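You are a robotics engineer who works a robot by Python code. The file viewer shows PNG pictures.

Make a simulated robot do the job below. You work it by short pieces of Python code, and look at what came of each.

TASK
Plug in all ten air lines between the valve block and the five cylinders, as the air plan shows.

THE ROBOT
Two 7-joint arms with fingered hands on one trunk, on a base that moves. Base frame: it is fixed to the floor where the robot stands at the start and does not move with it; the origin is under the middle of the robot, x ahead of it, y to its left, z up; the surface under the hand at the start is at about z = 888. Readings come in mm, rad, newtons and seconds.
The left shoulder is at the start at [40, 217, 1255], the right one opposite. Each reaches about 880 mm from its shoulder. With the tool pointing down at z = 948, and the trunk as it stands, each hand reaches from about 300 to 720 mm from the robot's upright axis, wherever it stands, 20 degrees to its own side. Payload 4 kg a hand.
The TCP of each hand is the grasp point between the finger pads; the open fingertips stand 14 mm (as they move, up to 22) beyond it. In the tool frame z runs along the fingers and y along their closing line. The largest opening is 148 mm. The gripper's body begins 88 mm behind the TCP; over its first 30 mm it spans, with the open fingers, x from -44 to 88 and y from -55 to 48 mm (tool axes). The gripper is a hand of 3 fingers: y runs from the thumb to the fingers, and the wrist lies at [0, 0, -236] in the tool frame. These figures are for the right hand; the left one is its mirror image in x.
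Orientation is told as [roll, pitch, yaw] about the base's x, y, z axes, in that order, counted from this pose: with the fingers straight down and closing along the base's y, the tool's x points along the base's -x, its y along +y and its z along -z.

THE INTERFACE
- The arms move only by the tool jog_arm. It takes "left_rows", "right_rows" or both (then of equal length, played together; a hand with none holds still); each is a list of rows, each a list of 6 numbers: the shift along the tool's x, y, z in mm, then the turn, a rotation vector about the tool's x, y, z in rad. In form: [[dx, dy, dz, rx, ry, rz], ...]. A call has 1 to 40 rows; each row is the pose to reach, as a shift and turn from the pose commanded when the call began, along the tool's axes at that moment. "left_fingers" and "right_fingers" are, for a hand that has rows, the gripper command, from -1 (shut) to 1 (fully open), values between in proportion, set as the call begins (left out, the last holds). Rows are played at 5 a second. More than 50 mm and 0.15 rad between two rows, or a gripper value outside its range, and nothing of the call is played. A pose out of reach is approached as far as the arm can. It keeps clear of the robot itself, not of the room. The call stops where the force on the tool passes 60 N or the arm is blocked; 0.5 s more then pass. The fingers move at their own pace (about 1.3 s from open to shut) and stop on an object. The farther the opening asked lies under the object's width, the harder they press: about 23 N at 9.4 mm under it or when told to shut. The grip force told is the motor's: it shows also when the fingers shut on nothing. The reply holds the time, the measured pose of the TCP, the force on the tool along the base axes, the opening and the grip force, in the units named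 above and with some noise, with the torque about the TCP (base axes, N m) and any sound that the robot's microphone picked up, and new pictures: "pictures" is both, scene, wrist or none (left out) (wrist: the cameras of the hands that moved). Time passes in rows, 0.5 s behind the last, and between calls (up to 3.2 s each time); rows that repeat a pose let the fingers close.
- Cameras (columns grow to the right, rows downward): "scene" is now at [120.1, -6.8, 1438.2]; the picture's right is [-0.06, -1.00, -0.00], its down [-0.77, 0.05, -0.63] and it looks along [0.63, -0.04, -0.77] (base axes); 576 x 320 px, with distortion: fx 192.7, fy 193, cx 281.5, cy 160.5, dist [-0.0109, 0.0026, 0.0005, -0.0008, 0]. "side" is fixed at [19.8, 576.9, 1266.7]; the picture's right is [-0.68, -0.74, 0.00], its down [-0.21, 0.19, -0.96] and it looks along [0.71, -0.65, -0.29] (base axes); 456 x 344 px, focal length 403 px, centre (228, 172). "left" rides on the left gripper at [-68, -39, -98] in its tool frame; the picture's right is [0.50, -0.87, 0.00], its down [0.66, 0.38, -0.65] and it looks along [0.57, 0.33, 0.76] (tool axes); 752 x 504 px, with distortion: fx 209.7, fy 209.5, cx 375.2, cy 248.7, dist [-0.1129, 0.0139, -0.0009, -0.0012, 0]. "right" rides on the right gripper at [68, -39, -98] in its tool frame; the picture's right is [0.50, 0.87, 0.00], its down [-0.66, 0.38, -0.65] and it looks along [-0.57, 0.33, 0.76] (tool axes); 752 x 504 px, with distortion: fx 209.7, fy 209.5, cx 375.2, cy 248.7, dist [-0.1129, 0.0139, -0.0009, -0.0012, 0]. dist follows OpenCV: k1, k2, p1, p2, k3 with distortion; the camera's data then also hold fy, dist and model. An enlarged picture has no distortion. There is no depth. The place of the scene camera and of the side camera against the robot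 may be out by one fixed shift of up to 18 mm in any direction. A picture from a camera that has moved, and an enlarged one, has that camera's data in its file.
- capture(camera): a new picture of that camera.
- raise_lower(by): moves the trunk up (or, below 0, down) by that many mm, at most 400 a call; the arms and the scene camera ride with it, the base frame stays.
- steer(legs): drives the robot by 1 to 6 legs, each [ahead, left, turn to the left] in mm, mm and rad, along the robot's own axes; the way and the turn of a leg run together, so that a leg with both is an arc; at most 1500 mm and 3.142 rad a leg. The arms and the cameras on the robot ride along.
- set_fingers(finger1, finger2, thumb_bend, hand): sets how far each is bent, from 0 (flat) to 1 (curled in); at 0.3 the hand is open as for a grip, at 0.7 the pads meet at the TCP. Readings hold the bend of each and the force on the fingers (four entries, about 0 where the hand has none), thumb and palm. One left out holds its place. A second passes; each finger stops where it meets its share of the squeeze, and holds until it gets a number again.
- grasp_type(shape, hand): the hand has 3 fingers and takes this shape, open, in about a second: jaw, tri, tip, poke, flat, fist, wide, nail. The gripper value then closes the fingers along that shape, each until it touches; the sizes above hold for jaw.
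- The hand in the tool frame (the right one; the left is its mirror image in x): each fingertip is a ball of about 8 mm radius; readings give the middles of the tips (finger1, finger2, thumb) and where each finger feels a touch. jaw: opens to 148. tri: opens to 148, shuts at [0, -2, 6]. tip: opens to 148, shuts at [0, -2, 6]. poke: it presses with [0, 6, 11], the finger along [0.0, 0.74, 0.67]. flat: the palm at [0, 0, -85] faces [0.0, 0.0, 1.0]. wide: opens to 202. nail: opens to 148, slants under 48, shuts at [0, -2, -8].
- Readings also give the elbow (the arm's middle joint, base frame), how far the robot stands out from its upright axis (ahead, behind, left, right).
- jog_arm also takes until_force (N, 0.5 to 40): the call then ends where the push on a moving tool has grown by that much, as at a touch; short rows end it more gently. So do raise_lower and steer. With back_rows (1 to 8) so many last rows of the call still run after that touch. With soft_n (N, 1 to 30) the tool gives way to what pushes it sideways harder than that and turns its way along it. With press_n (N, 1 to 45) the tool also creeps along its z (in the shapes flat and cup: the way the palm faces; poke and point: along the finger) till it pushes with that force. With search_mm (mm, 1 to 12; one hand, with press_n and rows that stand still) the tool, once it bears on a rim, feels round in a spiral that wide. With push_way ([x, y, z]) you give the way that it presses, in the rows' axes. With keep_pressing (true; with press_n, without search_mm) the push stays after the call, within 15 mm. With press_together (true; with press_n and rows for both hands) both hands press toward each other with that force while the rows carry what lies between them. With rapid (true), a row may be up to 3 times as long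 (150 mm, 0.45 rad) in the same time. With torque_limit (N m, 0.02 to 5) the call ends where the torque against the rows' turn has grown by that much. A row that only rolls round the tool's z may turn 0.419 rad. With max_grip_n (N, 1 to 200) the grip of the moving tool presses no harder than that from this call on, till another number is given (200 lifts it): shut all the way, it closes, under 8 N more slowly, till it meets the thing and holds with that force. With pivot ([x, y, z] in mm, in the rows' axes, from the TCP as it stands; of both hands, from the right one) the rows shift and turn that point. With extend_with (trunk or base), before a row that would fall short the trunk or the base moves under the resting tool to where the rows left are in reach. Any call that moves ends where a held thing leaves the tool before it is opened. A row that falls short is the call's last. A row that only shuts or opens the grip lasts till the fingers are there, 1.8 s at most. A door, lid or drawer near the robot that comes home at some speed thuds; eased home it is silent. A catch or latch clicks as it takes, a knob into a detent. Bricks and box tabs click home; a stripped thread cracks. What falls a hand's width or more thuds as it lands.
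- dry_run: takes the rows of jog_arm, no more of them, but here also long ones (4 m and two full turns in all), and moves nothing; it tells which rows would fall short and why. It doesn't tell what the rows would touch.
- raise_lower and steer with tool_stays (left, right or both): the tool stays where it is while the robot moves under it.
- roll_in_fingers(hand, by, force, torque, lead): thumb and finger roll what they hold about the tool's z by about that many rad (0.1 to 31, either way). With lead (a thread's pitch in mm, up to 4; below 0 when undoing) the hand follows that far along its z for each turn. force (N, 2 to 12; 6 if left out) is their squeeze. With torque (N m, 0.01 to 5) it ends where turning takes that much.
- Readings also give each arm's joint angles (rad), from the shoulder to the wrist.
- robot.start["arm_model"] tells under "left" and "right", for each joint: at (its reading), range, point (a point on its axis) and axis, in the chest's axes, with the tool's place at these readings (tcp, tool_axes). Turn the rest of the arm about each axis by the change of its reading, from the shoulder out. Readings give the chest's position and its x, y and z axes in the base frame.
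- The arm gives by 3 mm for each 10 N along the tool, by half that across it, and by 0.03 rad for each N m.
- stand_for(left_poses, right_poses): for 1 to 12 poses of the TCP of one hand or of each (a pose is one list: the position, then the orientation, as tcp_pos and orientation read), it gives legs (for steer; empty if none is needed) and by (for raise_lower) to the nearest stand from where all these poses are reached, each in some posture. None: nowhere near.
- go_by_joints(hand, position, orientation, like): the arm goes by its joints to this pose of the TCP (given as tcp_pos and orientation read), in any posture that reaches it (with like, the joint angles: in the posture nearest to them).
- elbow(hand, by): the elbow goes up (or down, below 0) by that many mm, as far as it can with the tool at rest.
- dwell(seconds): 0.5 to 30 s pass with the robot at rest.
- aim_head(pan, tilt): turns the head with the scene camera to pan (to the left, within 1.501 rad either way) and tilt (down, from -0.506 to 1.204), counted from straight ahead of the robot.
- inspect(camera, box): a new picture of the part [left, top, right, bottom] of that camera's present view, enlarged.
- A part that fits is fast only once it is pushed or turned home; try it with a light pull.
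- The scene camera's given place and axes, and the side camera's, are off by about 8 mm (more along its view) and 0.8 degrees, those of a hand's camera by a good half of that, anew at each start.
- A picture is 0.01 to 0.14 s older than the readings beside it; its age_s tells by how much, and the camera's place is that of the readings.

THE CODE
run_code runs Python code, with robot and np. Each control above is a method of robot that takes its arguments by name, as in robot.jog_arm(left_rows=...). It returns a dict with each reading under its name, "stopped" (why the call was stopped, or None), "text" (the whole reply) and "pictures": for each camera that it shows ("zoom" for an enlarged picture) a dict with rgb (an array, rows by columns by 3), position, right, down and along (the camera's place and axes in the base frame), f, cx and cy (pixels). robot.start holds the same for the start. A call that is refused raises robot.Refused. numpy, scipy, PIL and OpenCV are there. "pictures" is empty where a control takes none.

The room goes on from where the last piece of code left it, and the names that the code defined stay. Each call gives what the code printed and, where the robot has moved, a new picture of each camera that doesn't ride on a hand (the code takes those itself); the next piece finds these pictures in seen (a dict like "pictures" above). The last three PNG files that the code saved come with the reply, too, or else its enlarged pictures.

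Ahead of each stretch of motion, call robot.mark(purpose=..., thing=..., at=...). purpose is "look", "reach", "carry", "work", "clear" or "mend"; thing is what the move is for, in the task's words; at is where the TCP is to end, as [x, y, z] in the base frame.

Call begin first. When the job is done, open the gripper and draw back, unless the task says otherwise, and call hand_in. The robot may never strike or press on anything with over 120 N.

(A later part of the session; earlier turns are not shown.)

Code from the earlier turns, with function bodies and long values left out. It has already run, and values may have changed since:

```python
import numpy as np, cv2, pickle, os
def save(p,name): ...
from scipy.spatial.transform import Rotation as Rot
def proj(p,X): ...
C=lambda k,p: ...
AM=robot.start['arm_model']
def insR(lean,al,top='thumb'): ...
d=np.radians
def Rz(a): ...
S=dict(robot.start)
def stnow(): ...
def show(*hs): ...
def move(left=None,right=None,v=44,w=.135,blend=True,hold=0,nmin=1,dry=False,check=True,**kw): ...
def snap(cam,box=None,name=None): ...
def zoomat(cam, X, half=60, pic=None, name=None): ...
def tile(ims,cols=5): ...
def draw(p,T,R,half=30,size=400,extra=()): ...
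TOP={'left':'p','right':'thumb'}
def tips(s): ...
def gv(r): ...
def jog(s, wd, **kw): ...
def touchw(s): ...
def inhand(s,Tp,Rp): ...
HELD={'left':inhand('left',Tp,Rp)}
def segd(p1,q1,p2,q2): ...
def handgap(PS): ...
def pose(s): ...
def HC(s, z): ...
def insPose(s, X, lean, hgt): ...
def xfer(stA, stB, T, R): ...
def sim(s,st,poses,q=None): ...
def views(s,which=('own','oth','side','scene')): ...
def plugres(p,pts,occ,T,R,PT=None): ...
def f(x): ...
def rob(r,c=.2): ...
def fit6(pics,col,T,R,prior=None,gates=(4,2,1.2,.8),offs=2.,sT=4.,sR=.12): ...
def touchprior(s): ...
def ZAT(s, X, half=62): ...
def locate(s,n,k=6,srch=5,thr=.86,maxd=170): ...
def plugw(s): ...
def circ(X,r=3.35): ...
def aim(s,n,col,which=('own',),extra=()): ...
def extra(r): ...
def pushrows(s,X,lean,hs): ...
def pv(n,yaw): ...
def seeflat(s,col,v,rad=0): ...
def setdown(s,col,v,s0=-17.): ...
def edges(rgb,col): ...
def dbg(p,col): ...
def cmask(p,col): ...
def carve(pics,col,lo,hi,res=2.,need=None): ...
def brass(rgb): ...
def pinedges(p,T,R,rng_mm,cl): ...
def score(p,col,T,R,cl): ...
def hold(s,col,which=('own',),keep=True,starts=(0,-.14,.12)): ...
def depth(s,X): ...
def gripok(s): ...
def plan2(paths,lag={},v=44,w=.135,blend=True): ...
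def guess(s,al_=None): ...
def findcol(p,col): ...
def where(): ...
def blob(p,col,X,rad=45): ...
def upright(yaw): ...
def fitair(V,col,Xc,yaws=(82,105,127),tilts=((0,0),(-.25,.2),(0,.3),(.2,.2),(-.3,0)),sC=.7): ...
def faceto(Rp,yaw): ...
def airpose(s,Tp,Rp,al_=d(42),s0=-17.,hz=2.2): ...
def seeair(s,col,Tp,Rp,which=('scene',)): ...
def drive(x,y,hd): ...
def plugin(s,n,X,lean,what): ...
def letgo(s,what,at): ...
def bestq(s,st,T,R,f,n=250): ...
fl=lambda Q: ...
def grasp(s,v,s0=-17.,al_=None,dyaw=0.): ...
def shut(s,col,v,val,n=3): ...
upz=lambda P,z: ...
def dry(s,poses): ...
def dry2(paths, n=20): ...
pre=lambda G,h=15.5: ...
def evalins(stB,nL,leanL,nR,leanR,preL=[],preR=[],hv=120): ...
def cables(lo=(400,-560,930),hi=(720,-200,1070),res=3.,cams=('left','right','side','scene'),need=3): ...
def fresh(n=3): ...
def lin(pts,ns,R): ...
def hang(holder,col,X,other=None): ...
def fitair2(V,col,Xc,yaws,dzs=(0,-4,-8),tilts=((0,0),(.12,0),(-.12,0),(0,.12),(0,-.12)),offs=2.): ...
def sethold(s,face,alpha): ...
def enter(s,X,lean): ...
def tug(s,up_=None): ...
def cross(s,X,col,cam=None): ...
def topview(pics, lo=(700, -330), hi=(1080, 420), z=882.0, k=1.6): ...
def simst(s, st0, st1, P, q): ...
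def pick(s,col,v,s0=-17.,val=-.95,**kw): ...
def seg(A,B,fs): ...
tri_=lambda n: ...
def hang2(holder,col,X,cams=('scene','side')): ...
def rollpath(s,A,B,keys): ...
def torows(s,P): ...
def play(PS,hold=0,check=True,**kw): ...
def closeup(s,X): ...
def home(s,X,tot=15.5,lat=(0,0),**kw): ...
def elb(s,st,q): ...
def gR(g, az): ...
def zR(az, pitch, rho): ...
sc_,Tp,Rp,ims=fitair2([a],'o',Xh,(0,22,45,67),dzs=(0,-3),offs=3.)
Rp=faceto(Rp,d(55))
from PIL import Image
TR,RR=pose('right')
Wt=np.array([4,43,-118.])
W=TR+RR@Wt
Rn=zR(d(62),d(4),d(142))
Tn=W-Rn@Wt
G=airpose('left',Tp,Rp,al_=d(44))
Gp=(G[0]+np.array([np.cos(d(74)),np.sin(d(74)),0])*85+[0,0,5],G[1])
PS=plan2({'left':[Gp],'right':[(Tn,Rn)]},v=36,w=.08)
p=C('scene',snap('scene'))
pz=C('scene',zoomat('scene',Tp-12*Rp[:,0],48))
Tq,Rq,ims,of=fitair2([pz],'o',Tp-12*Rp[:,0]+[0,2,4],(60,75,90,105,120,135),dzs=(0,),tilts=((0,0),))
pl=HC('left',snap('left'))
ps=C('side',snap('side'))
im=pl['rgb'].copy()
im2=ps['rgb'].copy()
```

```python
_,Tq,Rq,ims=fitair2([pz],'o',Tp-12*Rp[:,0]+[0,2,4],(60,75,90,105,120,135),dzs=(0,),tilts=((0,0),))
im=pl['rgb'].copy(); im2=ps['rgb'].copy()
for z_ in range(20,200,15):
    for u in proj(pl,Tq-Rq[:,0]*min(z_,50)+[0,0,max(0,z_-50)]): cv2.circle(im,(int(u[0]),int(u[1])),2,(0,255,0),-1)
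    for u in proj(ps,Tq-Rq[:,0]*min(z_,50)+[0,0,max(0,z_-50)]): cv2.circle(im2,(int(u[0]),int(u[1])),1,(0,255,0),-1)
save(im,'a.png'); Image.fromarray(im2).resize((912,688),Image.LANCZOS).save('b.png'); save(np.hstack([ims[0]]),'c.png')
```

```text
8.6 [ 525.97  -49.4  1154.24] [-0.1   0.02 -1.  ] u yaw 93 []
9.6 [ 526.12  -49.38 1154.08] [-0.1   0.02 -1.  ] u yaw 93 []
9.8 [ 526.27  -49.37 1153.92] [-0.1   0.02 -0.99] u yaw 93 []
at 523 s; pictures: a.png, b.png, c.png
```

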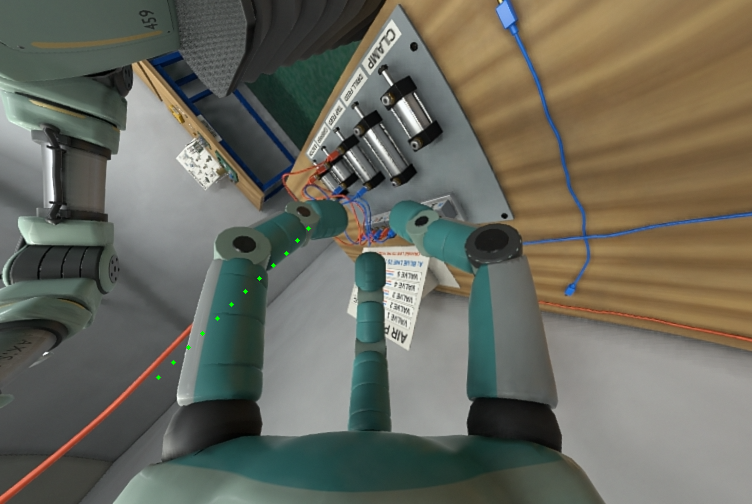

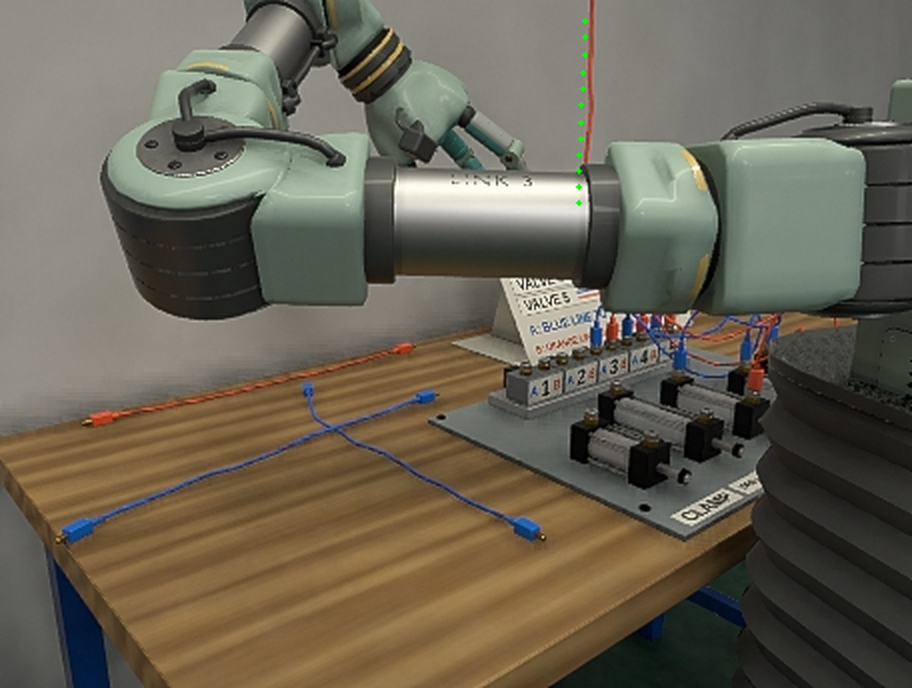

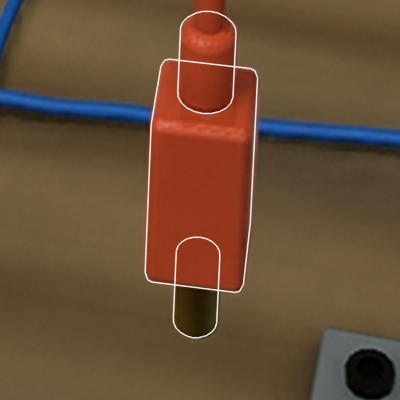

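```python
rv_=(Tq-pz['position']); rv_/=np.linalg.norm(rv_)
Tp=Tq-9*rv_; Rp=Rq.copy(); print(Tp)
G=airpose('left',Tp,Rp,al_=d(44)); Gp=(G[0]-28*G[1][:,2],G[1])
print(handgap({'left':[Gp,G]}), sim('left',stnow(),[pose('left'),Gp,G]))
robot.mark(purpose='mend',thing='orange air line, hanging plug',at=[float(x) for x in G[0]])
r=move(left=[Gp],hold=2,v=36); show('left')
T2,R2,ims=seeair('left','o',Tp,Rp); save(tile(ims,len(ims)),'a.png')
```

```text
[ 519.88  -50.36 1160.8 ]
[161. 171.] (array([ 1.46,  1.26, -0.87,  2.21, -1.53,  1.58,  2.62]), np.float64(0.3), np.float64(0.0))
left T [ 521.1  -20.2 1198.8] F [-0.6, 0.7, 0.5] tq [-0.03, 0.02, -0.03] w 28.4 gf 0.0 q [ 1.51  1.28 -0.82  2.19 -1.5   1.67  2.59]
   tips [[-18.9, 11.0, 5.2], [18.8, 10.8, 5.7], [0.3, -21.8, 6.3]] ff [0.1, 0.1, 0.1, 0.0, 0.0, 0.0] bend [0.62, 0.62, 0.62] []
t 524.2 base [98.3, -104.4, -0.365] 1202.6
air plug [ 522.75  -48.48 1152.47] shift [ 2.87  1.88 -8.33] turn 1.3 rms 0.21 [3.32 0.46 2.94]
at 524 s; pictures: scene, side, a.png
```

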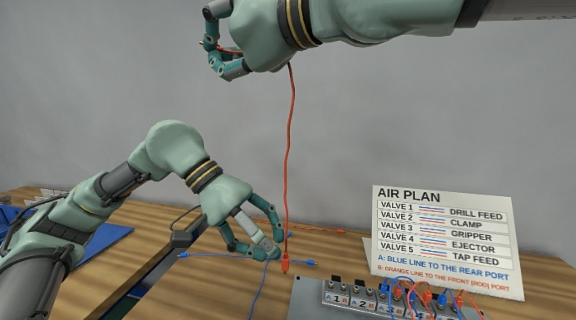

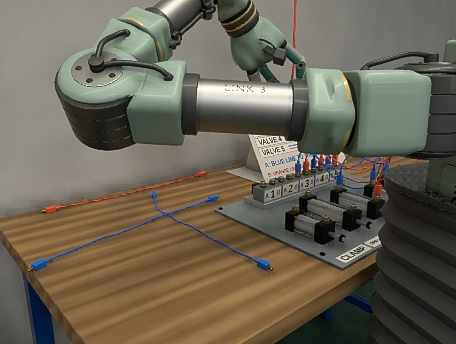

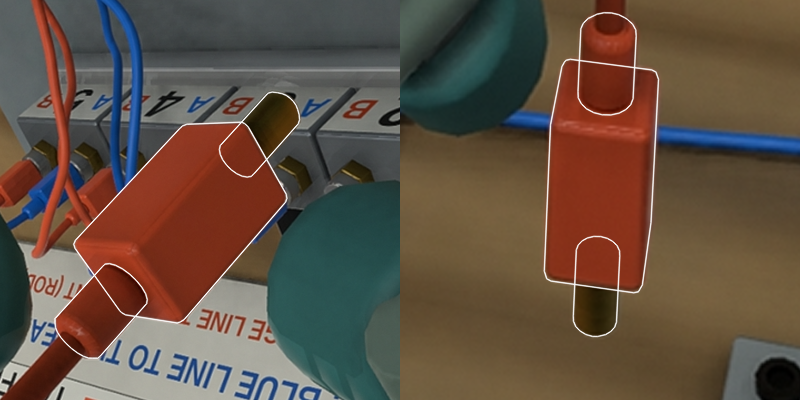

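```python
Tp,Rp=T2,R2
G=airpose('left',Tp,Rp,al_=d(44)); print(sim('left',stnow(),[pose('left'),G]))
r=move(left=[G],hold=1,v=20,left_fingers=gv(20)); 
T2,R2,ims=seeair('left','o',Tp,Rp); save(tile(ims,len(ims)),'a.png')
tp=(tips('left')-T2)@R2; print(tp.round(1),'mid',((tp[0]+tp[1])/2).round(1))
```

```text
(array([ 1.43,  1.26, -0.86,  2.21, -1.54,  1.57,  2.58]), np.float64(0.3), np.float64(0.0))
air plug [ 522.63  -48.19 1153.03] shift [-0.12  0.28  0.56] turn 0.6 rms 0.17 [0.94 0.48 1.07]
[[-17.   17.2  -1.4]
 [-16.7 -16.7  -1.4]
 [  5.1   0.1  20.4]] mid [-16.9   0.2  -1.4]
at 525 s; pictures: scene, side, a.png
```

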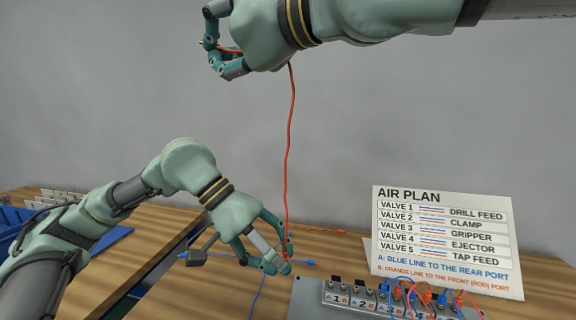

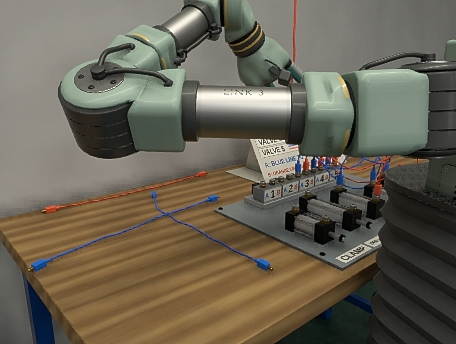

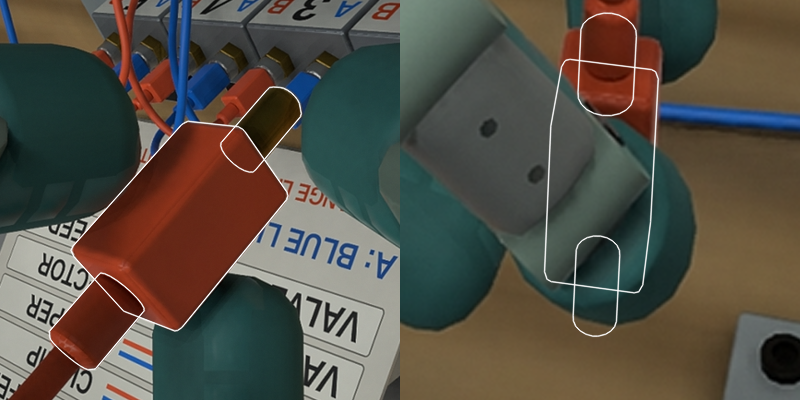

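```python
show()
pz2=C('scene',zoomat('scene',T2-12*R2[:,0],48)); a=ZAT('left',T2-12*R2[:,0],70)
print(pz['position'],pz2['position'])
save(np.hstack([draw(a,T2,R2),draw(pz2,T2,R2),draw(pz2,T2+[3.3,.5,3],R2)]),'a.png'); save(pz2,'b.png')
```

```text
left T [ 522.1  -37.9 1167.3] F [0.1, 0.3, 0.3] tq [0.01, 0.0, 0.01] w 22.1 gf 0.1 q [ 1.44  1.26 -0.85  2.24 -1.54  1.57  2.63]
   tips [[-16.9, 10.3, 6.3], [17.0, 10.0, 6.3], [0.1, -20.8, 6.8]] ff [0.0, 0.1, 0.1, 0.1, 0.1, 0.0] bend [0.64, 0.64, 0.64] []
right T [ 566.4   70.7 1516.2] F [0.0, 0.0, -0.8] tq [0.03, 0.03, 0.0] w 9.4 gf 9.2 q [ 2.37 -0.04 -1.51  1.34  2.31 -0.28  2.66]
   tips [[10.1, 9.8, 4.1], [-3.9, 4.2, 1.8], [0.2, -7.8, 4.8]] ff [8.1, 0.1, 0.0, 0.0, 8.8, 0.0] bend [0.67, 0.72, 0.69] [('right_touch', [[10.8, 5.1, 9.2], None, [1.9, -4.5, 6.5]])]
t 525.3 base [98.3, -104.4, -0.365] 1202.6
[ 256.32  -91.84 1444.61] [ 256.02  -91.93 1444.71]
at 525 s; pictures: a.png, b.png
```

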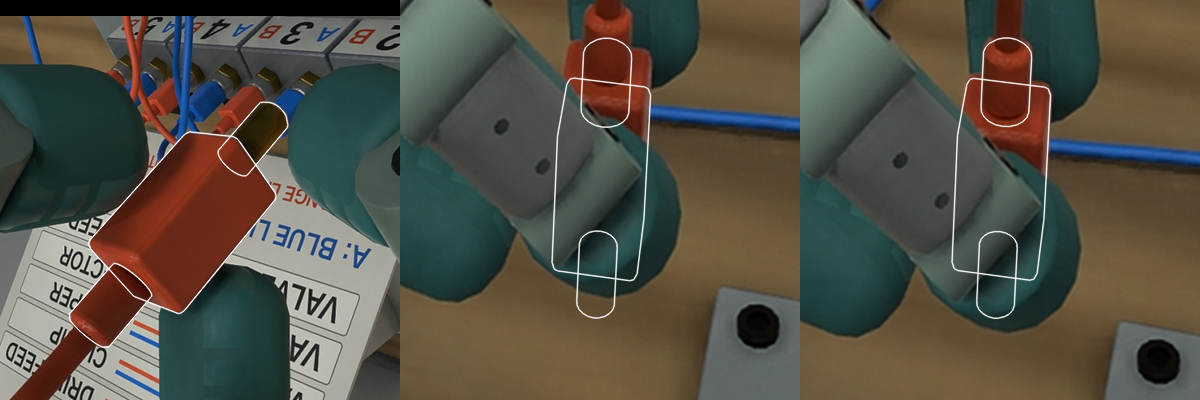

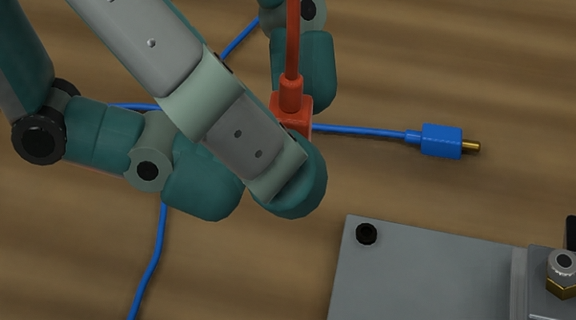

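```python
dv=R2@[-1.0,0,2.2]
r=jog('left',[dv]*4,left_fingers=-.95); print('ff',S['left_finger forces'],'bend',S['left_bend'],'w',S['left_grip_width'],'F',S['left_ft_force'],S['right_ft_force'])
HELD['left']=guess('left',d(40)); ims=hold('left','o',('own',)); save(np.hstack(ims),'a.png')
```

```text
ff [14.7, 14.9, 0.0, 0.0, 10.6, 0.0] bend [0.68, 0.68, 0.68] w 10.9 F [-0.2, -0.1, 0.9] [0.4, 0.0, -0.4]
left scores [30.4, 30.7, 30.6] rms 0.16 alpha 34.5 face [ 0.75 -2.82 17.7 ] change [ 0.2   0.16 -2.79] 5.5 deg touches [[-14.6, 6.8, 0.9], [-14.1, -6.6, -0.0], [-9.8, -0.0, 5.9]]
at 527 s; pictures: scene, side, a.png
```

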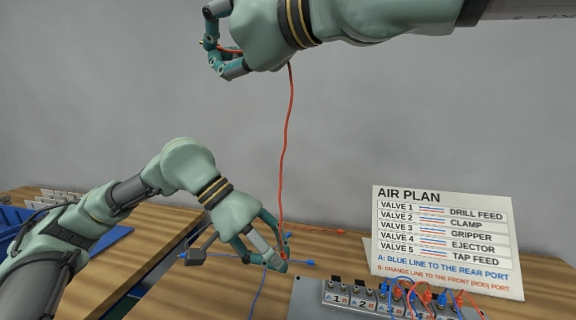

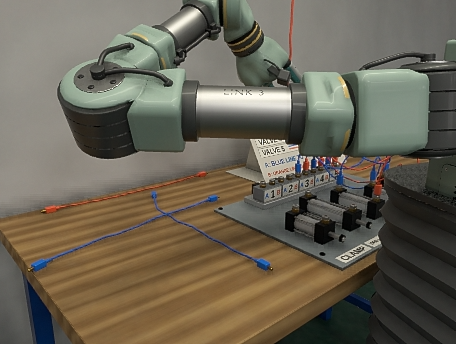

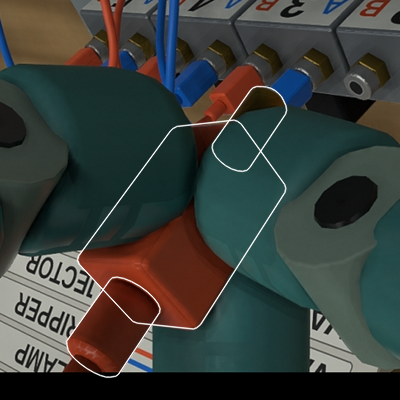

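```python
TR,RR=pose('right'); W=TR+RR@Wt; TL,RL=pose('left'); print(np.linalg.norm(W-TL))
dr=np.array([np.cos(d(70))*np.sin(d(22)),np.sin(d(70))*np.sin(d(22)),-np.cos(d(22))]); print(RR.T@dr)
P1=W+dr*(np.linalg.norm(W-TL)-8)
print(P1,handgap({'left':[((TL+P1)/2,RL),(P1,RL)]}),sim('left',stnow(),[pose('left'),(P1,RL),(P1+60*dr,RL)]))
robot.mark(purpose='mend',thing='orange air line, free its cable from the palm',at=[float(x) for x in P1+50*dr])
r=move(left=[(P1,RL)],v=30); print(S['left_ft_force'],S['right_ft_force'])
r=jog('left',[dr*k for k in range(5,56,5)],until_force=5); show()
p=C('scene',snap('scene'))
Image.fromarray(p['rgb']).resize((1152,640),Image.LANCZOS).save('a.png'); save(np.vstack([snap('left')['rgb'],snap('right')['rgb']]),'b.png')
```

```text
323.64146244964985
[-0.59  0.68  0.43]
[ 576.73   62.34 1198.89] [186. 210.] (array([ 1.33,  1.5 , -0.93,  1.9 , -1.43,  1.7 ,  1.98]), np.float64(0.4), np.float64(0.0))
[0.0, 0.3, -0.4] [1.2, -0.9, -0.4]
left T [ 583.1   82.6 1147.7] F [-0.9, 0.4, -0.2] tq [0.01, 0.01, -0.01] w 10.7 gf 17.1 q [ 1.33  1.51 -0.9   1.94 -1.43  1.7   2.02]
   tips [[-10.6, 5.8, 4.3], [12.4, 5.1, 3.3], [-0.1, -6.2, 3.1]] ff [17.8, 18.2, 0.0, 0.0, 7.4, 0.0] bend [0.68, 0.68, 0.68] [('left_touch', [[-6.3, 4.5, 4.8], [7.0, 5.2, 4.9], [-0.1, -2.5, 5.5]])]
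right T [ 566.6   70.6 1516.2] F [0.2, -0.5, 0.0] tq [-0.01, -0.02, -0.01] w 9.3 gf 9.1 q [ 2.37 -0.04 -1.51  1.34  2.31 -0.28  2.66]
   tips [[10.1, 9.8, 4.1], [-3.9, 4.2, 1.8], [0.2, -7.8, 4.8]] ff [8.0, 0.0, 0.0, 0.0, 8.8, 0.1] bend [0.67, 0.72, 0.69] [('right_touch', [[10.7, 5.0, 9.3], None, [2.6, -4.4, 6.4]])]
t 531.2 base [98.3, -104.4, -0.365] 1202.6
at 531 s; pictures: scene, side, a.png, b.png
```

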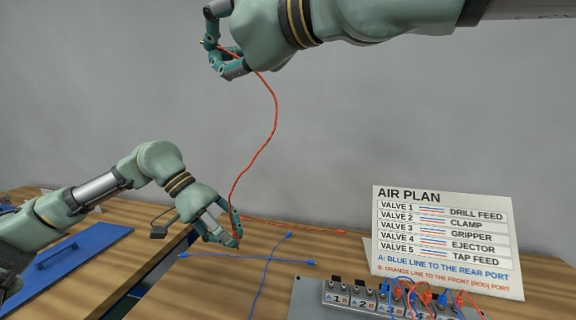

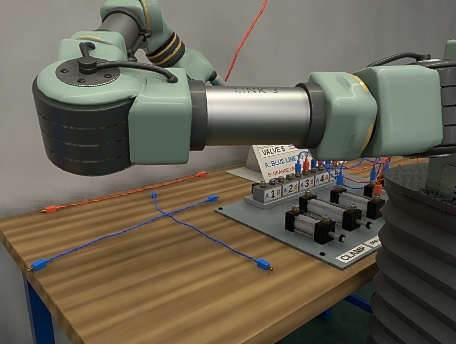

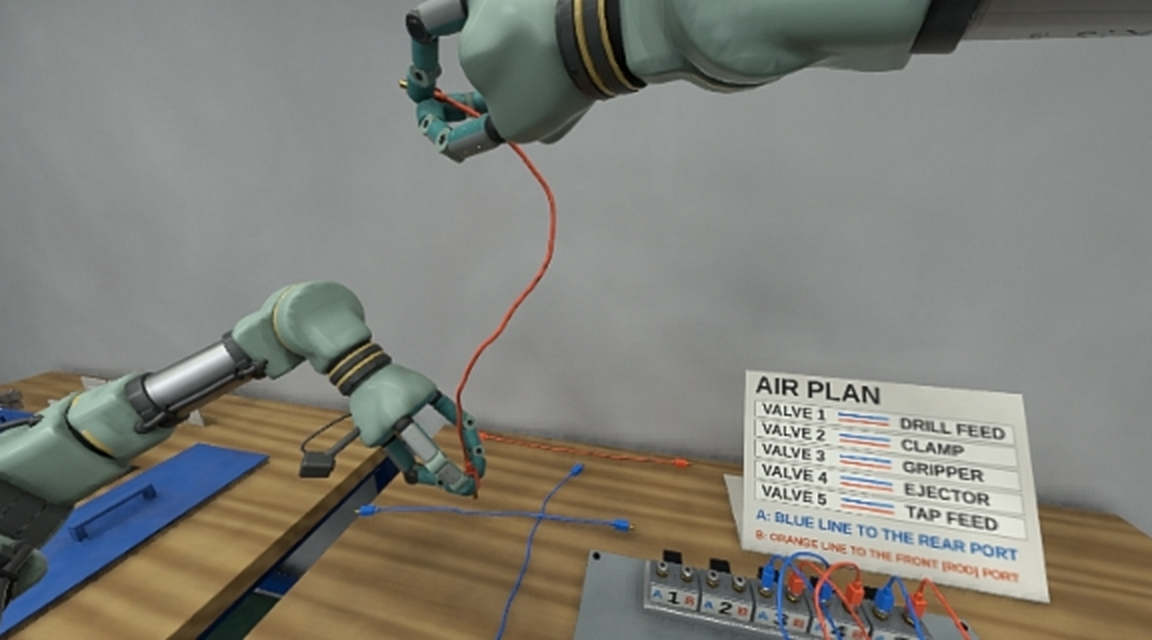

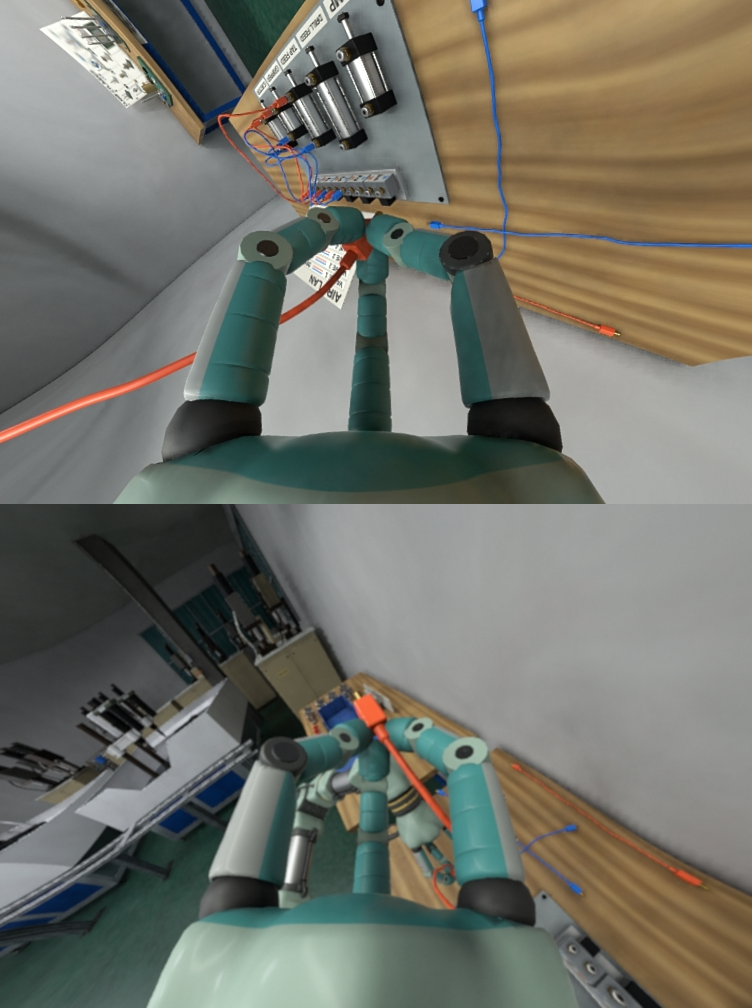

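```python
ims=hold('left','o',('own',)); save(np.hstack(ims),'a.png')
LK=[(np.array([640,170,1260.]),insR(d(80),d(40))),(np.array([640,190,1330.]),insR(d(75),d(30))),(np.array([590,170,1340.]),insR(d(75),d(20)))]
RK=[(np.array([500,-20,1480.]),zR(d(62),d(10),d(120))),(np.array([480,-50,1300.]),zR(d(70),d(25),d(70))),(np.array([555,10,1130.]),zR(d(78),d(46),d(0)))]
for s,K in (('left',LK),('right',RK)):
    for i in range(1,4): 
        q,m,w=sim(s,stnow(),[pose(s)]+K[:i]); print(s,i,q.round(1),m,w,elb(s,stnow(),q))
print(dry2({'left':LK,'right':RK},21))
```

```text
left scores [19.2, 18.4, 19.2] rms 0.11 alpha 32.3 face [ 0.77 -2.29 17.51] change [ 0.02  0.53 -0.18] 2.8 deg touches [[-14.6, 6.7, 0.9], [-14.5, -6.7, 0.5], [-10.1, 0.7, 6.6]]
left 1 [ 1.9  1.2 -1.2  1.2 -2.1  2.7  1. ] 0.13 0.0 [ 451.  352. 1265.]
left 2 [ 2.6  1.  -2.3  0.9 -2.   2.9  0.4] 0.0 22.8 [ 431.  308. 1391.]
left 3 [ 2.8  1.  -2.2  1.2 -2.1  2.8  0.7] 0.0 22.8 [ 403.  330. 1394.]
right 1 [ 2.4  0.3 -1.5  1.7  2.2 -0.3  2.4] 0.41 0.0 [ 262. -467. 1469.]
right 2 [ 2.   0.3 -1.4  2.   2.  -0.6  1.7] 0.41 0.0 [ 325. -515. 1359.]
right 3 [ 1.7 -0.1 -1.4  1.6  2.1 -1.2  0.2] 0.34 0.0 [ 411. -401. 1244.]
({}, 'every row is in reach\nleft fingertips at the last pose, as now bent (base frame): [[577.0, 165.0, 1337.0], [599.0, 159.0, 1338.0], [591.0, 174.0, 1335.0]]\nright fingertips at the last pose, as now bent (base frame): [[548.0, 23.0, 1134.0], [561.0, 13.0, 1132.0], [555.0, 8.0, 1121.0]]')
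at 531 s; pictures: scene, side, a.png
```

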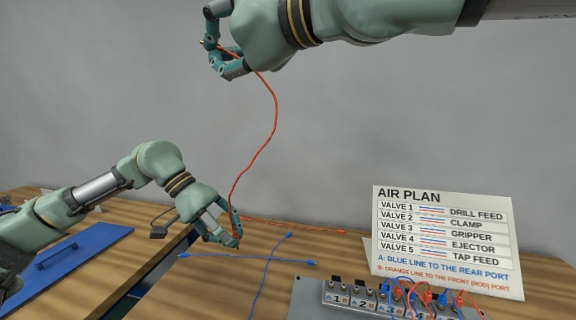

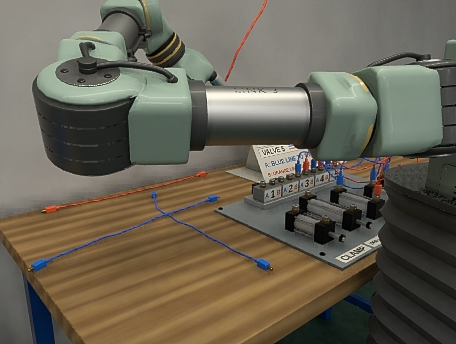

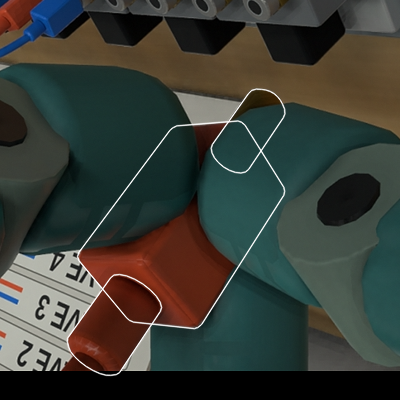

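```python
for x,y in ((590,150),(540,130),(540,60),(590,60),(500,120)):
  for le in (70,85,100):
    out=[]
    for a_ in (35,22):
        q,m,w=sim('left',stnow(),[pose('left'),(np.array([x+20,y+30,1260.]),insR(d(le),d(42))),(np.array([x,y,1330.]),insR(d(le),d(a_)))]); out.append((a_,m,w,q.round(1).tolist()))
    print(x,y,le,out)
```

```text
590 150 70 [(35, np.float64(0.0), np.float64(13.1), [2.5, 1.1, -1.9, 1.2, -2.0, 2.9, 0.8]), (22, np.float64(0.0), np.float64(13.1), [2.7, 1.0, -2.0, 1.3, -2.1, 2.9, 0.7])]
590 150 85 [(35, np.float64(0.0), np.float64(0.0), [2.2, 1.2, -1.4, 1.3, -2.2, 2.9, 1.2]), (22, np.float64(0.0), np.float64(1.4), [2.6, 1.1, -1.8, 1.4, -2.2, 2.9, 1.1])]
590 150 100 [(35, np.float64(0.09), np.float64(0.0), [2.1, 1.2, -1.1, 1.5, -2.2, 2.8, 1.6]), (22, np.float64(0.0), np.float64(0.7), [2.5, 1.2, -1.6, 1.4, -2.3, 2.9, 1.4])]
540 130 70 [(35, np.float64(0.0), np.float64(7.2), [2.3, 1.2, -1.4, 1.5, -2.0, 2.9, 1.1]), (22, np.float64(0.0), np.float64(8.9), [2.6, 1.1, -1.8, 1.5, -2.1, 2.9, 1.0])]
540 130 85 [(35, np.float64(0.03), np.float64(0.0), [2.1, 1.2, -1.0, 1.6, -2.1, 2.8, 1.4]), (22, np.float64(0.0), np.float64(5.9), [2.5, 1.2, -1.6, 1.6, -2.1, 2.9, 1.3])]
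540 130 100 [(35, np.float64(0.12), np.float64(0.0), [2.0, 1.3, -0.9, 1.7, -2.1, 2.7, 1.8]), (22, np.float64(0.0), np.float64(4.4), [2.4, 1.2, -1.4, 1.6, -2.2, 2.9, 1.6])]
540 60 70 [(35, np.float64(0.22), np.float64(0.0), [2.0, 1.1, -1.1, 1.6, -1.8, 2.6, 1.5]), (22, np.float64(0.09), np.float64(0.0), [2.3, 1.0, -1.4, 1.6, -2.0, 2.8, 1.3])]
540 60 85 [(35, np.float64(0.33), np.float64(0.0), [2.0, 1.1, -0.9, 1.7, -1.9, 2.5, 1.8]), (22, np.float64(0.13), np.float64(0.0), [2.2, 1.1, -1.3, 1.6, -2.0, 2.7, 1.7])]
540 60 100 [(35, np.float64(0.4), np.float64(0.0), [2.0, 1.2, -0.9, 1.8, -1.9, 2.5, 2.2]), (22, np.float64(0.17), np.float64(0.0), [2.2, 1.1, -1.2, 1.7, -2.1, 2.7, 2.0])]
590 60 70 [(35, np.float64(0.18), np.float64(0.0), [2.1, 1.0, -1.3, 1.3, -1.9, 2.7, 1.2]), (22, np.float64(0.1), np.float64(0.0), [2.3, 1.0, -1.5, 1.4, -2.1, 2.8, 1.1])]
590 60 85 [(35, np.float64(0.31), np.float64(0.0), [2.0, 1.1, -1.1, 1.5, -1.9, 2.6, 1.7]), (22, np.float64(0.15), np.float64(0.0), [2.2, 1.0, -1.4, 1.5, -2.1, 2.7, 1.5])]
590 60 100 [(35, np.float64(0.41), np.float64(0.0), [2.0, 1.1, -1.0, 1.6, -2.0, 2.5, 2.0]), (22, np.float64(0.2), np.float64(0.0), [2.2, 1.0, -1.3, 1.5, -2.1, 2.7, 1.8])]
500 120 70 [(35, np.float64(0.0), np.float64(2.3), [2.1, 1.2, -1.1, 1.6, -1.9, 2.9, 1.3]), (22, np.float64(0.0), np.float64(11.2), [2.6, 1.2, -1.7, 1.6, -2.0, 2.9, 1.2])]
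500 120 85 [(35, np.float64(0.08), np.float64(0.0), [2.0, 1.3, -0.9, 1.7, -2.0, 2.8, 1.6]), (22, np.float64(0.0), np.float64(8.2), [2.5, 1.2, -1.4, 1.7, -2.1, 2.9, 1.5])]
500 120 100 [(35, np.float64(0.13), np.float64(0.0), [1.9, 1.3, -0.7, 1.8, -2.0, 2.7, 2.0]), (22, np.float64(0.0), np.float64(6.4), [2.4, 1.2, -1.3, 1.8, -2.1, 2.9, 1.8])]
at 531 s; pictures: none, as the robot has not moved
```

```python
from scipy.interpolate import PchipInterpolator
def keyed(K,N,fn):
    # K: rows of [t, params...]; fn(params)->pose; eased timing
    K=np.array(K,float); f=PchipInterpolator(K[:,0],K[:,1:]); u=np.linspace(0,1,N+1)[1:]; e=.12
    w=np.clip(np.minimum(u-.5/N,1-u+.5/N)/e,0,1); t=np.cumsum(w); t=t/t[-1]*K[-1,0]
    return [fn(f(x)) for x in t]
TL,RL=pose('left'); TR,RR=pose('right')
zl=RL[:,2]; le0=np.degrees(np.arctan2(-zl[1],-zl[0])); a0=np.degrees(np.arccos(-zl[2])); dL=insR(d(le0),d(a0)).T@RL
print(le0,a0,Rot.from_matrix(dL).as_rotvec())
rl=Rot.from_matrix(dL).as_rotvec()
KL=[[0,*TL,le0,a0,1],[.3,620,125,1240,90,42,.5],[.6,615,115,1320,88,38,0],[1,562,72,1332,88,28,0]]
KR=[[0,*TR,62,4,142],[.25,515,-45,1500,62,8,125],[.6,475,-115,1325,68,24,68],[1,548,-52,1128,78,45,0]]
N=24
PS={'left':keyed(KL,N,lambda v:(v[:3],insR(d(v[3]),d(v[4]))@Rot.from_rotvec(rl*v[5]).as_matrix())),'right':keyed(KR,N,lambda v:(v[:3],zR(d(v[3]),d(v[4]),d(v[5]))))}
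print(handgap(PS)); print([round(np.linalg.norm(a[0]-b[0])) for a,b in zip(PS['left'],PS['right'])])
print([ (b[1].T@(a[0]-b[0])).round().tolist() for a,b in zip(PS['left'],PS['right'])][::3])
for s in PS: print(s,sim(s,stnow(),[pose(s)]+PS[s]), max(np.linalg.norm(a[0]-b[0]) for a,b in zip(PS[s][1:],PS[s][:-1])), max(Rot.from_matrix(a[1].T@b[1]).magnitude() for a,b in zip(PS[s][1:],PS[s][:-1])))
```

```text
87.51765823974378 42.96503801334921 [ 0.    0.   -0.13]
[262. 272. 287. 303. 315. 323. 327. 323. 313. 298. 286. 277. 272. 270. 266. 261. 255. 249. 243. 238. 235. 235. 233. 233.]
[365, 359, 352, 346, 343, 341, 337, 327, 313, 298, 286, 277, 272, 270, 266, 261, 255, 249, 243, 238, 235, 236, 238, 239]
[[-216.0, 290.0, 51.0], [-209.0, 231.0, 150.0], [-190.0, 142.0, 239.0], [-96.0, 44.0, 279.0], [50.0, 51.0, 263.0], [99.0, 133.0, 202.0], [77.0, 207.0, 100.0], [24.0, 234.0, -24.0]]
left (array([ 2.34,  1.12, -1.47,  1.58, -1.81,  2.47,  1.76]), np.float64(0.3), np.float64(0.0)) 18.999924485438285 0.023774843885052976
right (array([ 1.58,  0.09, -1.29,  1.68,  2.07, -1.26,  0.21]), np.float64(0.36), np.float64(0.0)) 31.397212345237268 0.1656701895703488
at 531 s; pictures: none, as the robot has not moved
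```

```python
KL=[[0,*TL,le0,a0,1],[.3,635,105,1240,90,42,.5],[.6,640,95,1320,88,38,0],[1,562,72,1332,88,28,0]]
KR=[[0,*TR,62,4,142],[.25,500,-30,1490,72,6,108],[.6,455,-95,1320,80,22,66],[1,548,-52,1128,78,45,0]]
N=26
PS={'left':keyed(KL,N,lambda v:(v[:3],insR(d(v[3]),d(v[4]))@Rot.from_rotvec(rl*v[5]).as_matrix())),'right':keyed(KR,N,lambda v:(v[:3],zR(d(v[3]),d(v[4]),d(v[5]))))}
print(handgap(PS))
print([ (b[1].T@(a[0]-b[0])).round().tolist() for a,b in zip(PS['left'],PS['right'])][::3])
print([ (a[1].T@(b[0]-a[0])).round().tolist() for a,b in zip(PS['left'],PS['right'])][::3])
for s in PS: print(s,sim(s,stnow(),[pose(s)]+PS[s]), max(np.linalg.norm(a[0]-b[0]) for a,b in zip(PS[s][1:],PS[s][:-1])), max(Rot.from_matrix(a[1].T@b[1]).magnitude() for a,b in zip(PS[s][1:],PS[s][:-1])))
print(robot.dry_run(**{s+'_rows':torows(s,p) for s,p in PS.items()})['text'][:300])
```

```text
[261. 267. 276. 287. 296. 303. 306. 307. 302. 294. 283. 274. 269. 266. 265. 264. 260. 255. 249. 242. 237. 233. 232. 233. 233. 233.]
[[-219.0, 288.0, 49.0], [-230.0, 224.0, 122.0], [-210.0, 160.0, 191.0], [-144.0, 122.0, 228.0], [-34.0, 136.0, 229.0], [20.0, 179.0, 193.0], [28.0, 211.0, 129.0], [22.0, 229.0, 37.0], [13.0, 232.0, -50.0]]
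[[-52.0, 256.0, -256.0], [-102.0, 268.0, -189.0], [-149.0, 268.0, -112.0], [-169.0, 241.0, -31.0], [-176.0, 191.0, 67.0], [-177.0, 145.0, 132.0], [-146.0, 101.0, 174.0], [-81.0, 55.0, 211.0], [-15.0, 17.0, 237.0]]
left (array([ 2.36,  1.12, -1.49,  1.58, -1.79,  2.46,  1.76]), np.float64(0.36), np.float64(0.0)) 17.554032381715455 0.022253334083980576
right (array([ 1.47,  0.05, -1.15,  1.68,  2.03, -1.44,  0.29]), np.float64(0.36), np.float64(0.0)) 27.38230620926925 0.1404774234484632
every row is in reach
left fingertips at the last pose, as now bent (base frame): [[550.0, 64.0, 1329.0], [573.0, 64.0, 1330.0], [561.0, 75.0, 1325.0]]
right fingertips at the last pose, as now bent (base frame): [[541.0, -40.0, 1132.0], [553.0, -49.0, 1130.0], [548.0, -54.0, 1119.0]]
at 531 s; pictures: scene, side
```

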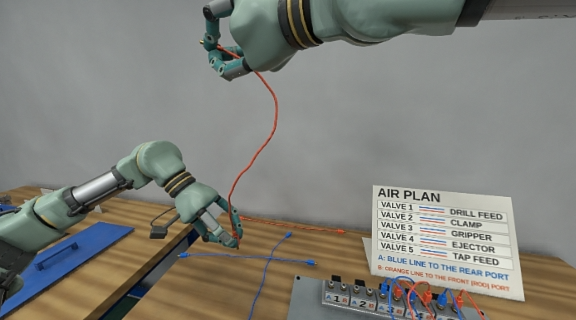

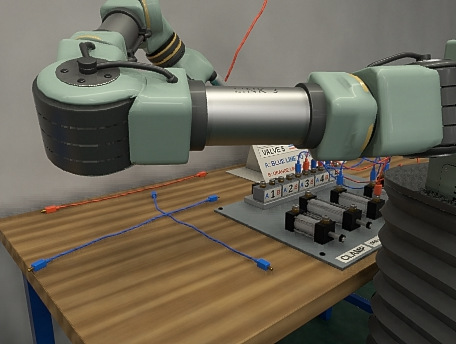

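```python
KR[-1]=[1,548,-58,1108,78,45,0]
PS['right']=keyed(KR,N,lambda v:(v[:3],zR(d(v[3]),d(v[4]),d(v[5]))))
robot.mark(purpose='mend',thing='orange air line, let the badly held plug hang for a new grip',at=[548.,-58.,1108.])
r=play(PS,hold=2); show()
p=C('scene',snap('scene'))
Image.fromarray(p['rgb']).resize((1152,640),Image.LANCZOS).save('a.png'); save(np.vstack([snap('left')['rgb'],snap('right')['rgb']]),'b.png')
```

```text
left T [ 559.8   72.3 1332. ] F [0.1, -0.6, 0.2] tq [0.03, 0.02, 0.02] w 10.4 gf 16.5 q [ 2.19  1.1  -1.22  1.61 -1.96  2.62  1.73]
   tips [[-10.6, 5.8, 4.3], [12.4, 5.1, 3.3], [0.0, -7.6, 3.8]] ff [18.3, 18.6, 0.1, 0.1, 4.5, 0.1] bend [0.68, 0.68, 0.68] [('left_touch', [[-5.7, 4.9, 5.0], [7.8, 5.2, 5.2], [-0.2, -2.0, 6.5]])]
right T [ 548.2  -58.8 1108.3] F [-0.4, 1.4, -0.6] tq [0.01, -0.05, 0.02] w 9.3 gf 9.4 q [ 1.45  0.09 -1.18  1.74  1.99 -1.4   0.29]
   tips [[10.3, 8.2, 5.4], [-3.9, 4.2, 1.8], [0.2, -7.8, 4.8]] ff [7.5, 0.0, 0.0, 0.1, 8.8, 0.0] bend [0.67, 0.72, 0.69] [('right_touch', [[11.1, 5.0, 9.4], None, [1.3, -2.6, 6.5]])]
t 537.3 base [98.3, -104.4, -0.365] 1201.4
at 537 s; pictures: scene, side, a.png, b.png
```

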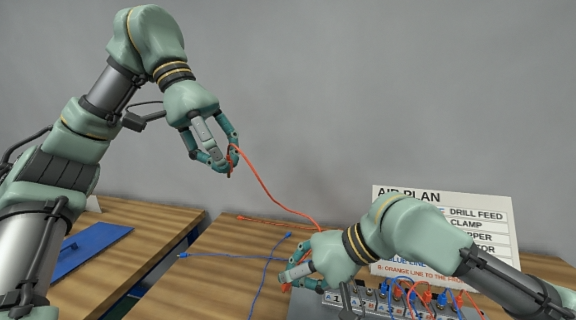

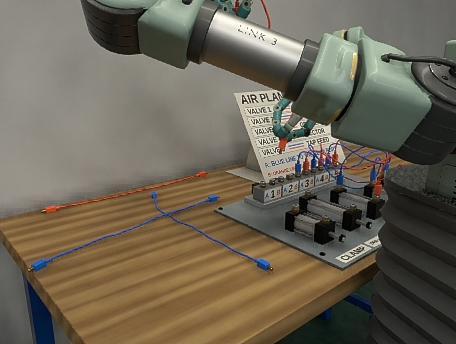

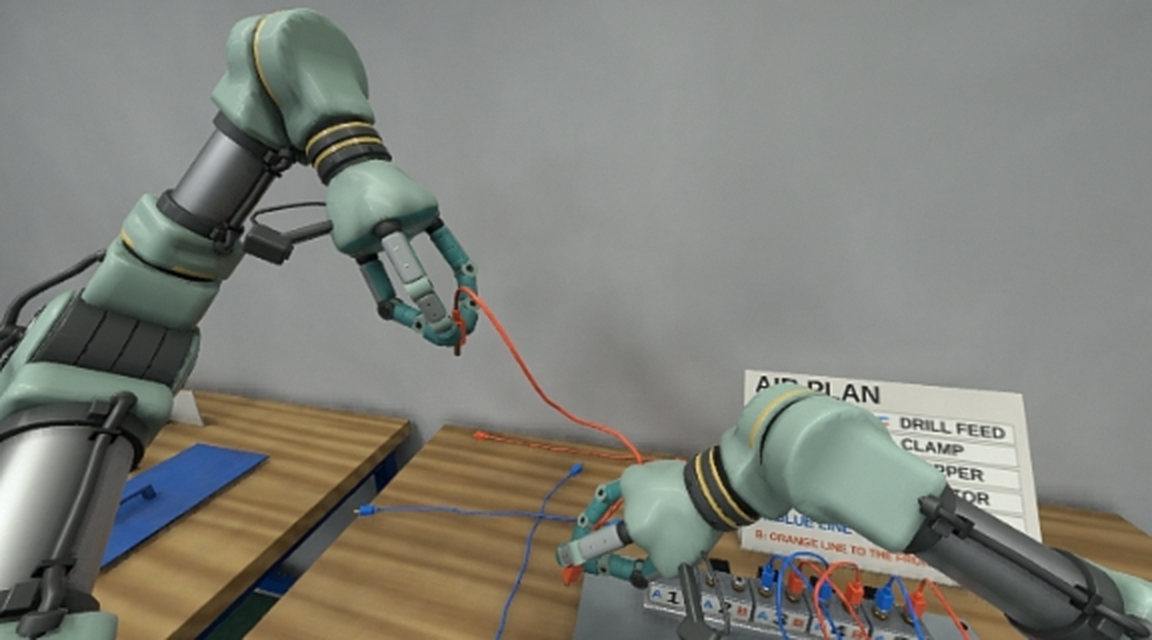

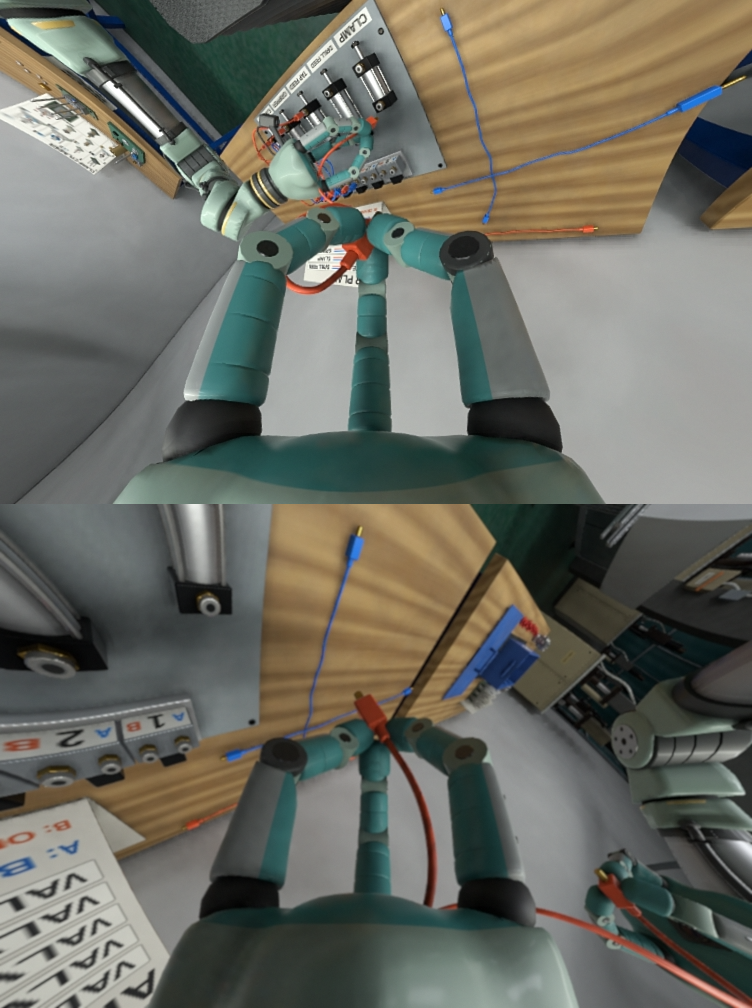

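```python
ims=hold('left','o',('own',)); save(np.hstack(ims),'a.png')
for x,y,z in ((560,50,1400),(560,30,1400),(540,40,1420)):
  for le in (88,100):
    out=[]
    for a_ in (35,45):
        q,m,w=sim('left',stnow(),[pose('left'),(np.array([x,y,z*1.]),insR(d(le),d(a_)))]); out.append((a_,float(m),float(w),q.round(1).tolist()))
    print(x,y,z,le,out)
TR,RR=pose('right')
save(zoomat('scene',TR-60*RR[:,2],60),'b.png'); save(ZAT('left',TR-60*RR[:,2],62),'c.png')
```

```text
left scores [27.7, 26.7, 28.1] rms 0.20 alpha 33.5 face [ 0.93 -1.89 17.8 ] change [0.16 0.4  0.29] 2.2 deg touches [[-14.4, 6.5, 1.6], [-14.4, -7.0, 0.8], [-9.4, 0.9, 6.4]]
560 50 1400 88 [(35, 0.25, 0.0, [2.3, 1.0, -1.3, 1.4, -1.9, 2.6, 1.7]), (45, 0.31, 0.0, [2.2, 1.1, -1.1, 1.4, -1.7, 2.4, 1.9])]
560 50 1400 100 [(35, 0.27, 0.0, [2.3, 1.0, -1.2, 1.5, -1.9, 2.5, 2.0]), (45, 0.31, 0.0, [2.2, 1.1, -1.0, 1.6, -1.8, 2.3, 2.2])]
560 30 1400 88 [(35, 0.27, 0.0, [2.3, 1.0, -1.2, 1.4, -1.9, 2.5, 1.8]), (45, 0.32, 0.0, [2.1, 1.0, -1.0, 1.5, -1.7, 2.4, 2.0])]
560 30 1400 100 [(35, 0.29, 0.0, [2.3, 1.0, -1.2, 1.5, -1.9, 2.5, 2.1]), (45, 0.33, 0.0, [2.1, 1.1, -1.0, 1.6, -1.8, 2.3, 2.3])]
540 40 1420 88 [(35, 0.25, 0.0, [2.4, 1.0, -1.3, 1.4, -1.9, 2.6, 1.8]), (45, 0.3, 0.0, [2.2, 1.0, -1.1, 1.4, -1.7, 2.4, 2.0])]
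540 40 1420 100 [(35, 0.26, 0.0, [2.4, 1.0, -1.2, 1.5, -1.9, 2.6, 2.1]), (45, 0.31, 0.0, [2.2, 1.1, -1.0, 1.6, -1.8, 2.3, 2.2])]
at 537 s; pictures: a.png, b.png, c.png
```

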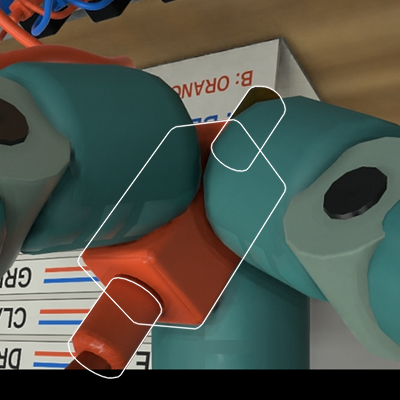

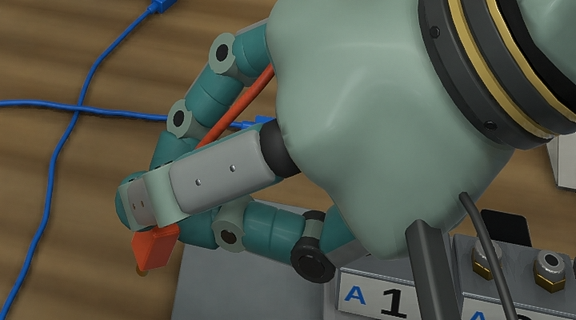

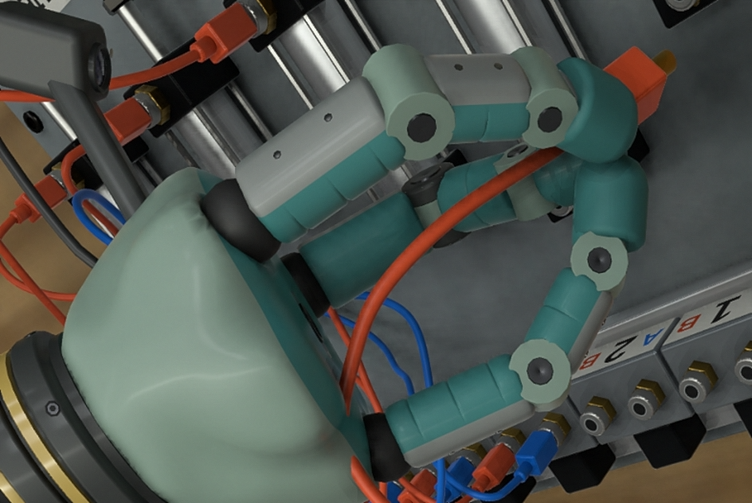

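```python
GL=(np.array([555,45,1412.]),insR(d(95),d(38))); GR=(np.array([556,-28,1088.]),zR(d(78),d(45),0))
robot.mark(purpose='mend',thing='orange air line, take up its slack',at=[555.,45.,1412.])
r=move(left=[GL],right=[GR],v=14,until_force=4); show()
p=C('scene',snap('scene')); TR,RR=pose('right')
Image.fromarray(p['rgb']).resize((1152,640),Image.LANCZOS).save('a.png'); save(np.vstack([ZAT('left',TR-60*RR[:,2],62)['rgb'],snap('right')['rgb']]),'b.png')
```

```text
left T [ 557.1   44.4 1411.4] F [0.7, -0.5, -0.6] tq [0.02, -0.01, -0.01] w 10.4 gf 16.1 q [ 2.24  0.99 -1.06  1.46 -1.94  2.58  1.96]
   tips [[-10.6, 5.8, 4.3], [12.4, 5.1, 3.3], [0.0, -7.6, 3.8]] ff [18.3, 18.4, 0.1, 0.0, 4.5, 0.1] bend [0.68, 0.68, 0.68] [('left_touch', [[-6.0, 4.9, 5.1], [6.7, 5.9, 5.4], [0.3, -1.6, 7.0]])]
right T [ 553.7  -26.4 1088.2] F [0.3, 0.5, 0.1] tq [0.0, -0.03, -0.01] w 9.3 gf 9.1 q [ 1.42  0.01 -1.21  1.68  1.93 -1.37  0.27]
   tips [[10.3, 8.2, 5.4], [-3.9, 4.2, 1.8], [0.2, -7.8, 4.8]] ff [7.3, 0.1, 0.0, 0.0, 8.8, 0.0] bend [0.67, 0.72, 0.69] [('right_touch', [[10.8, 4.9, 9.6], None, [1.8, -4.3, 6.1]])]
t 541.2 base [98.3, -104.4, -0.365] 1201.4
at 541 s; pictures: scene, side, a.png, b.png
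```

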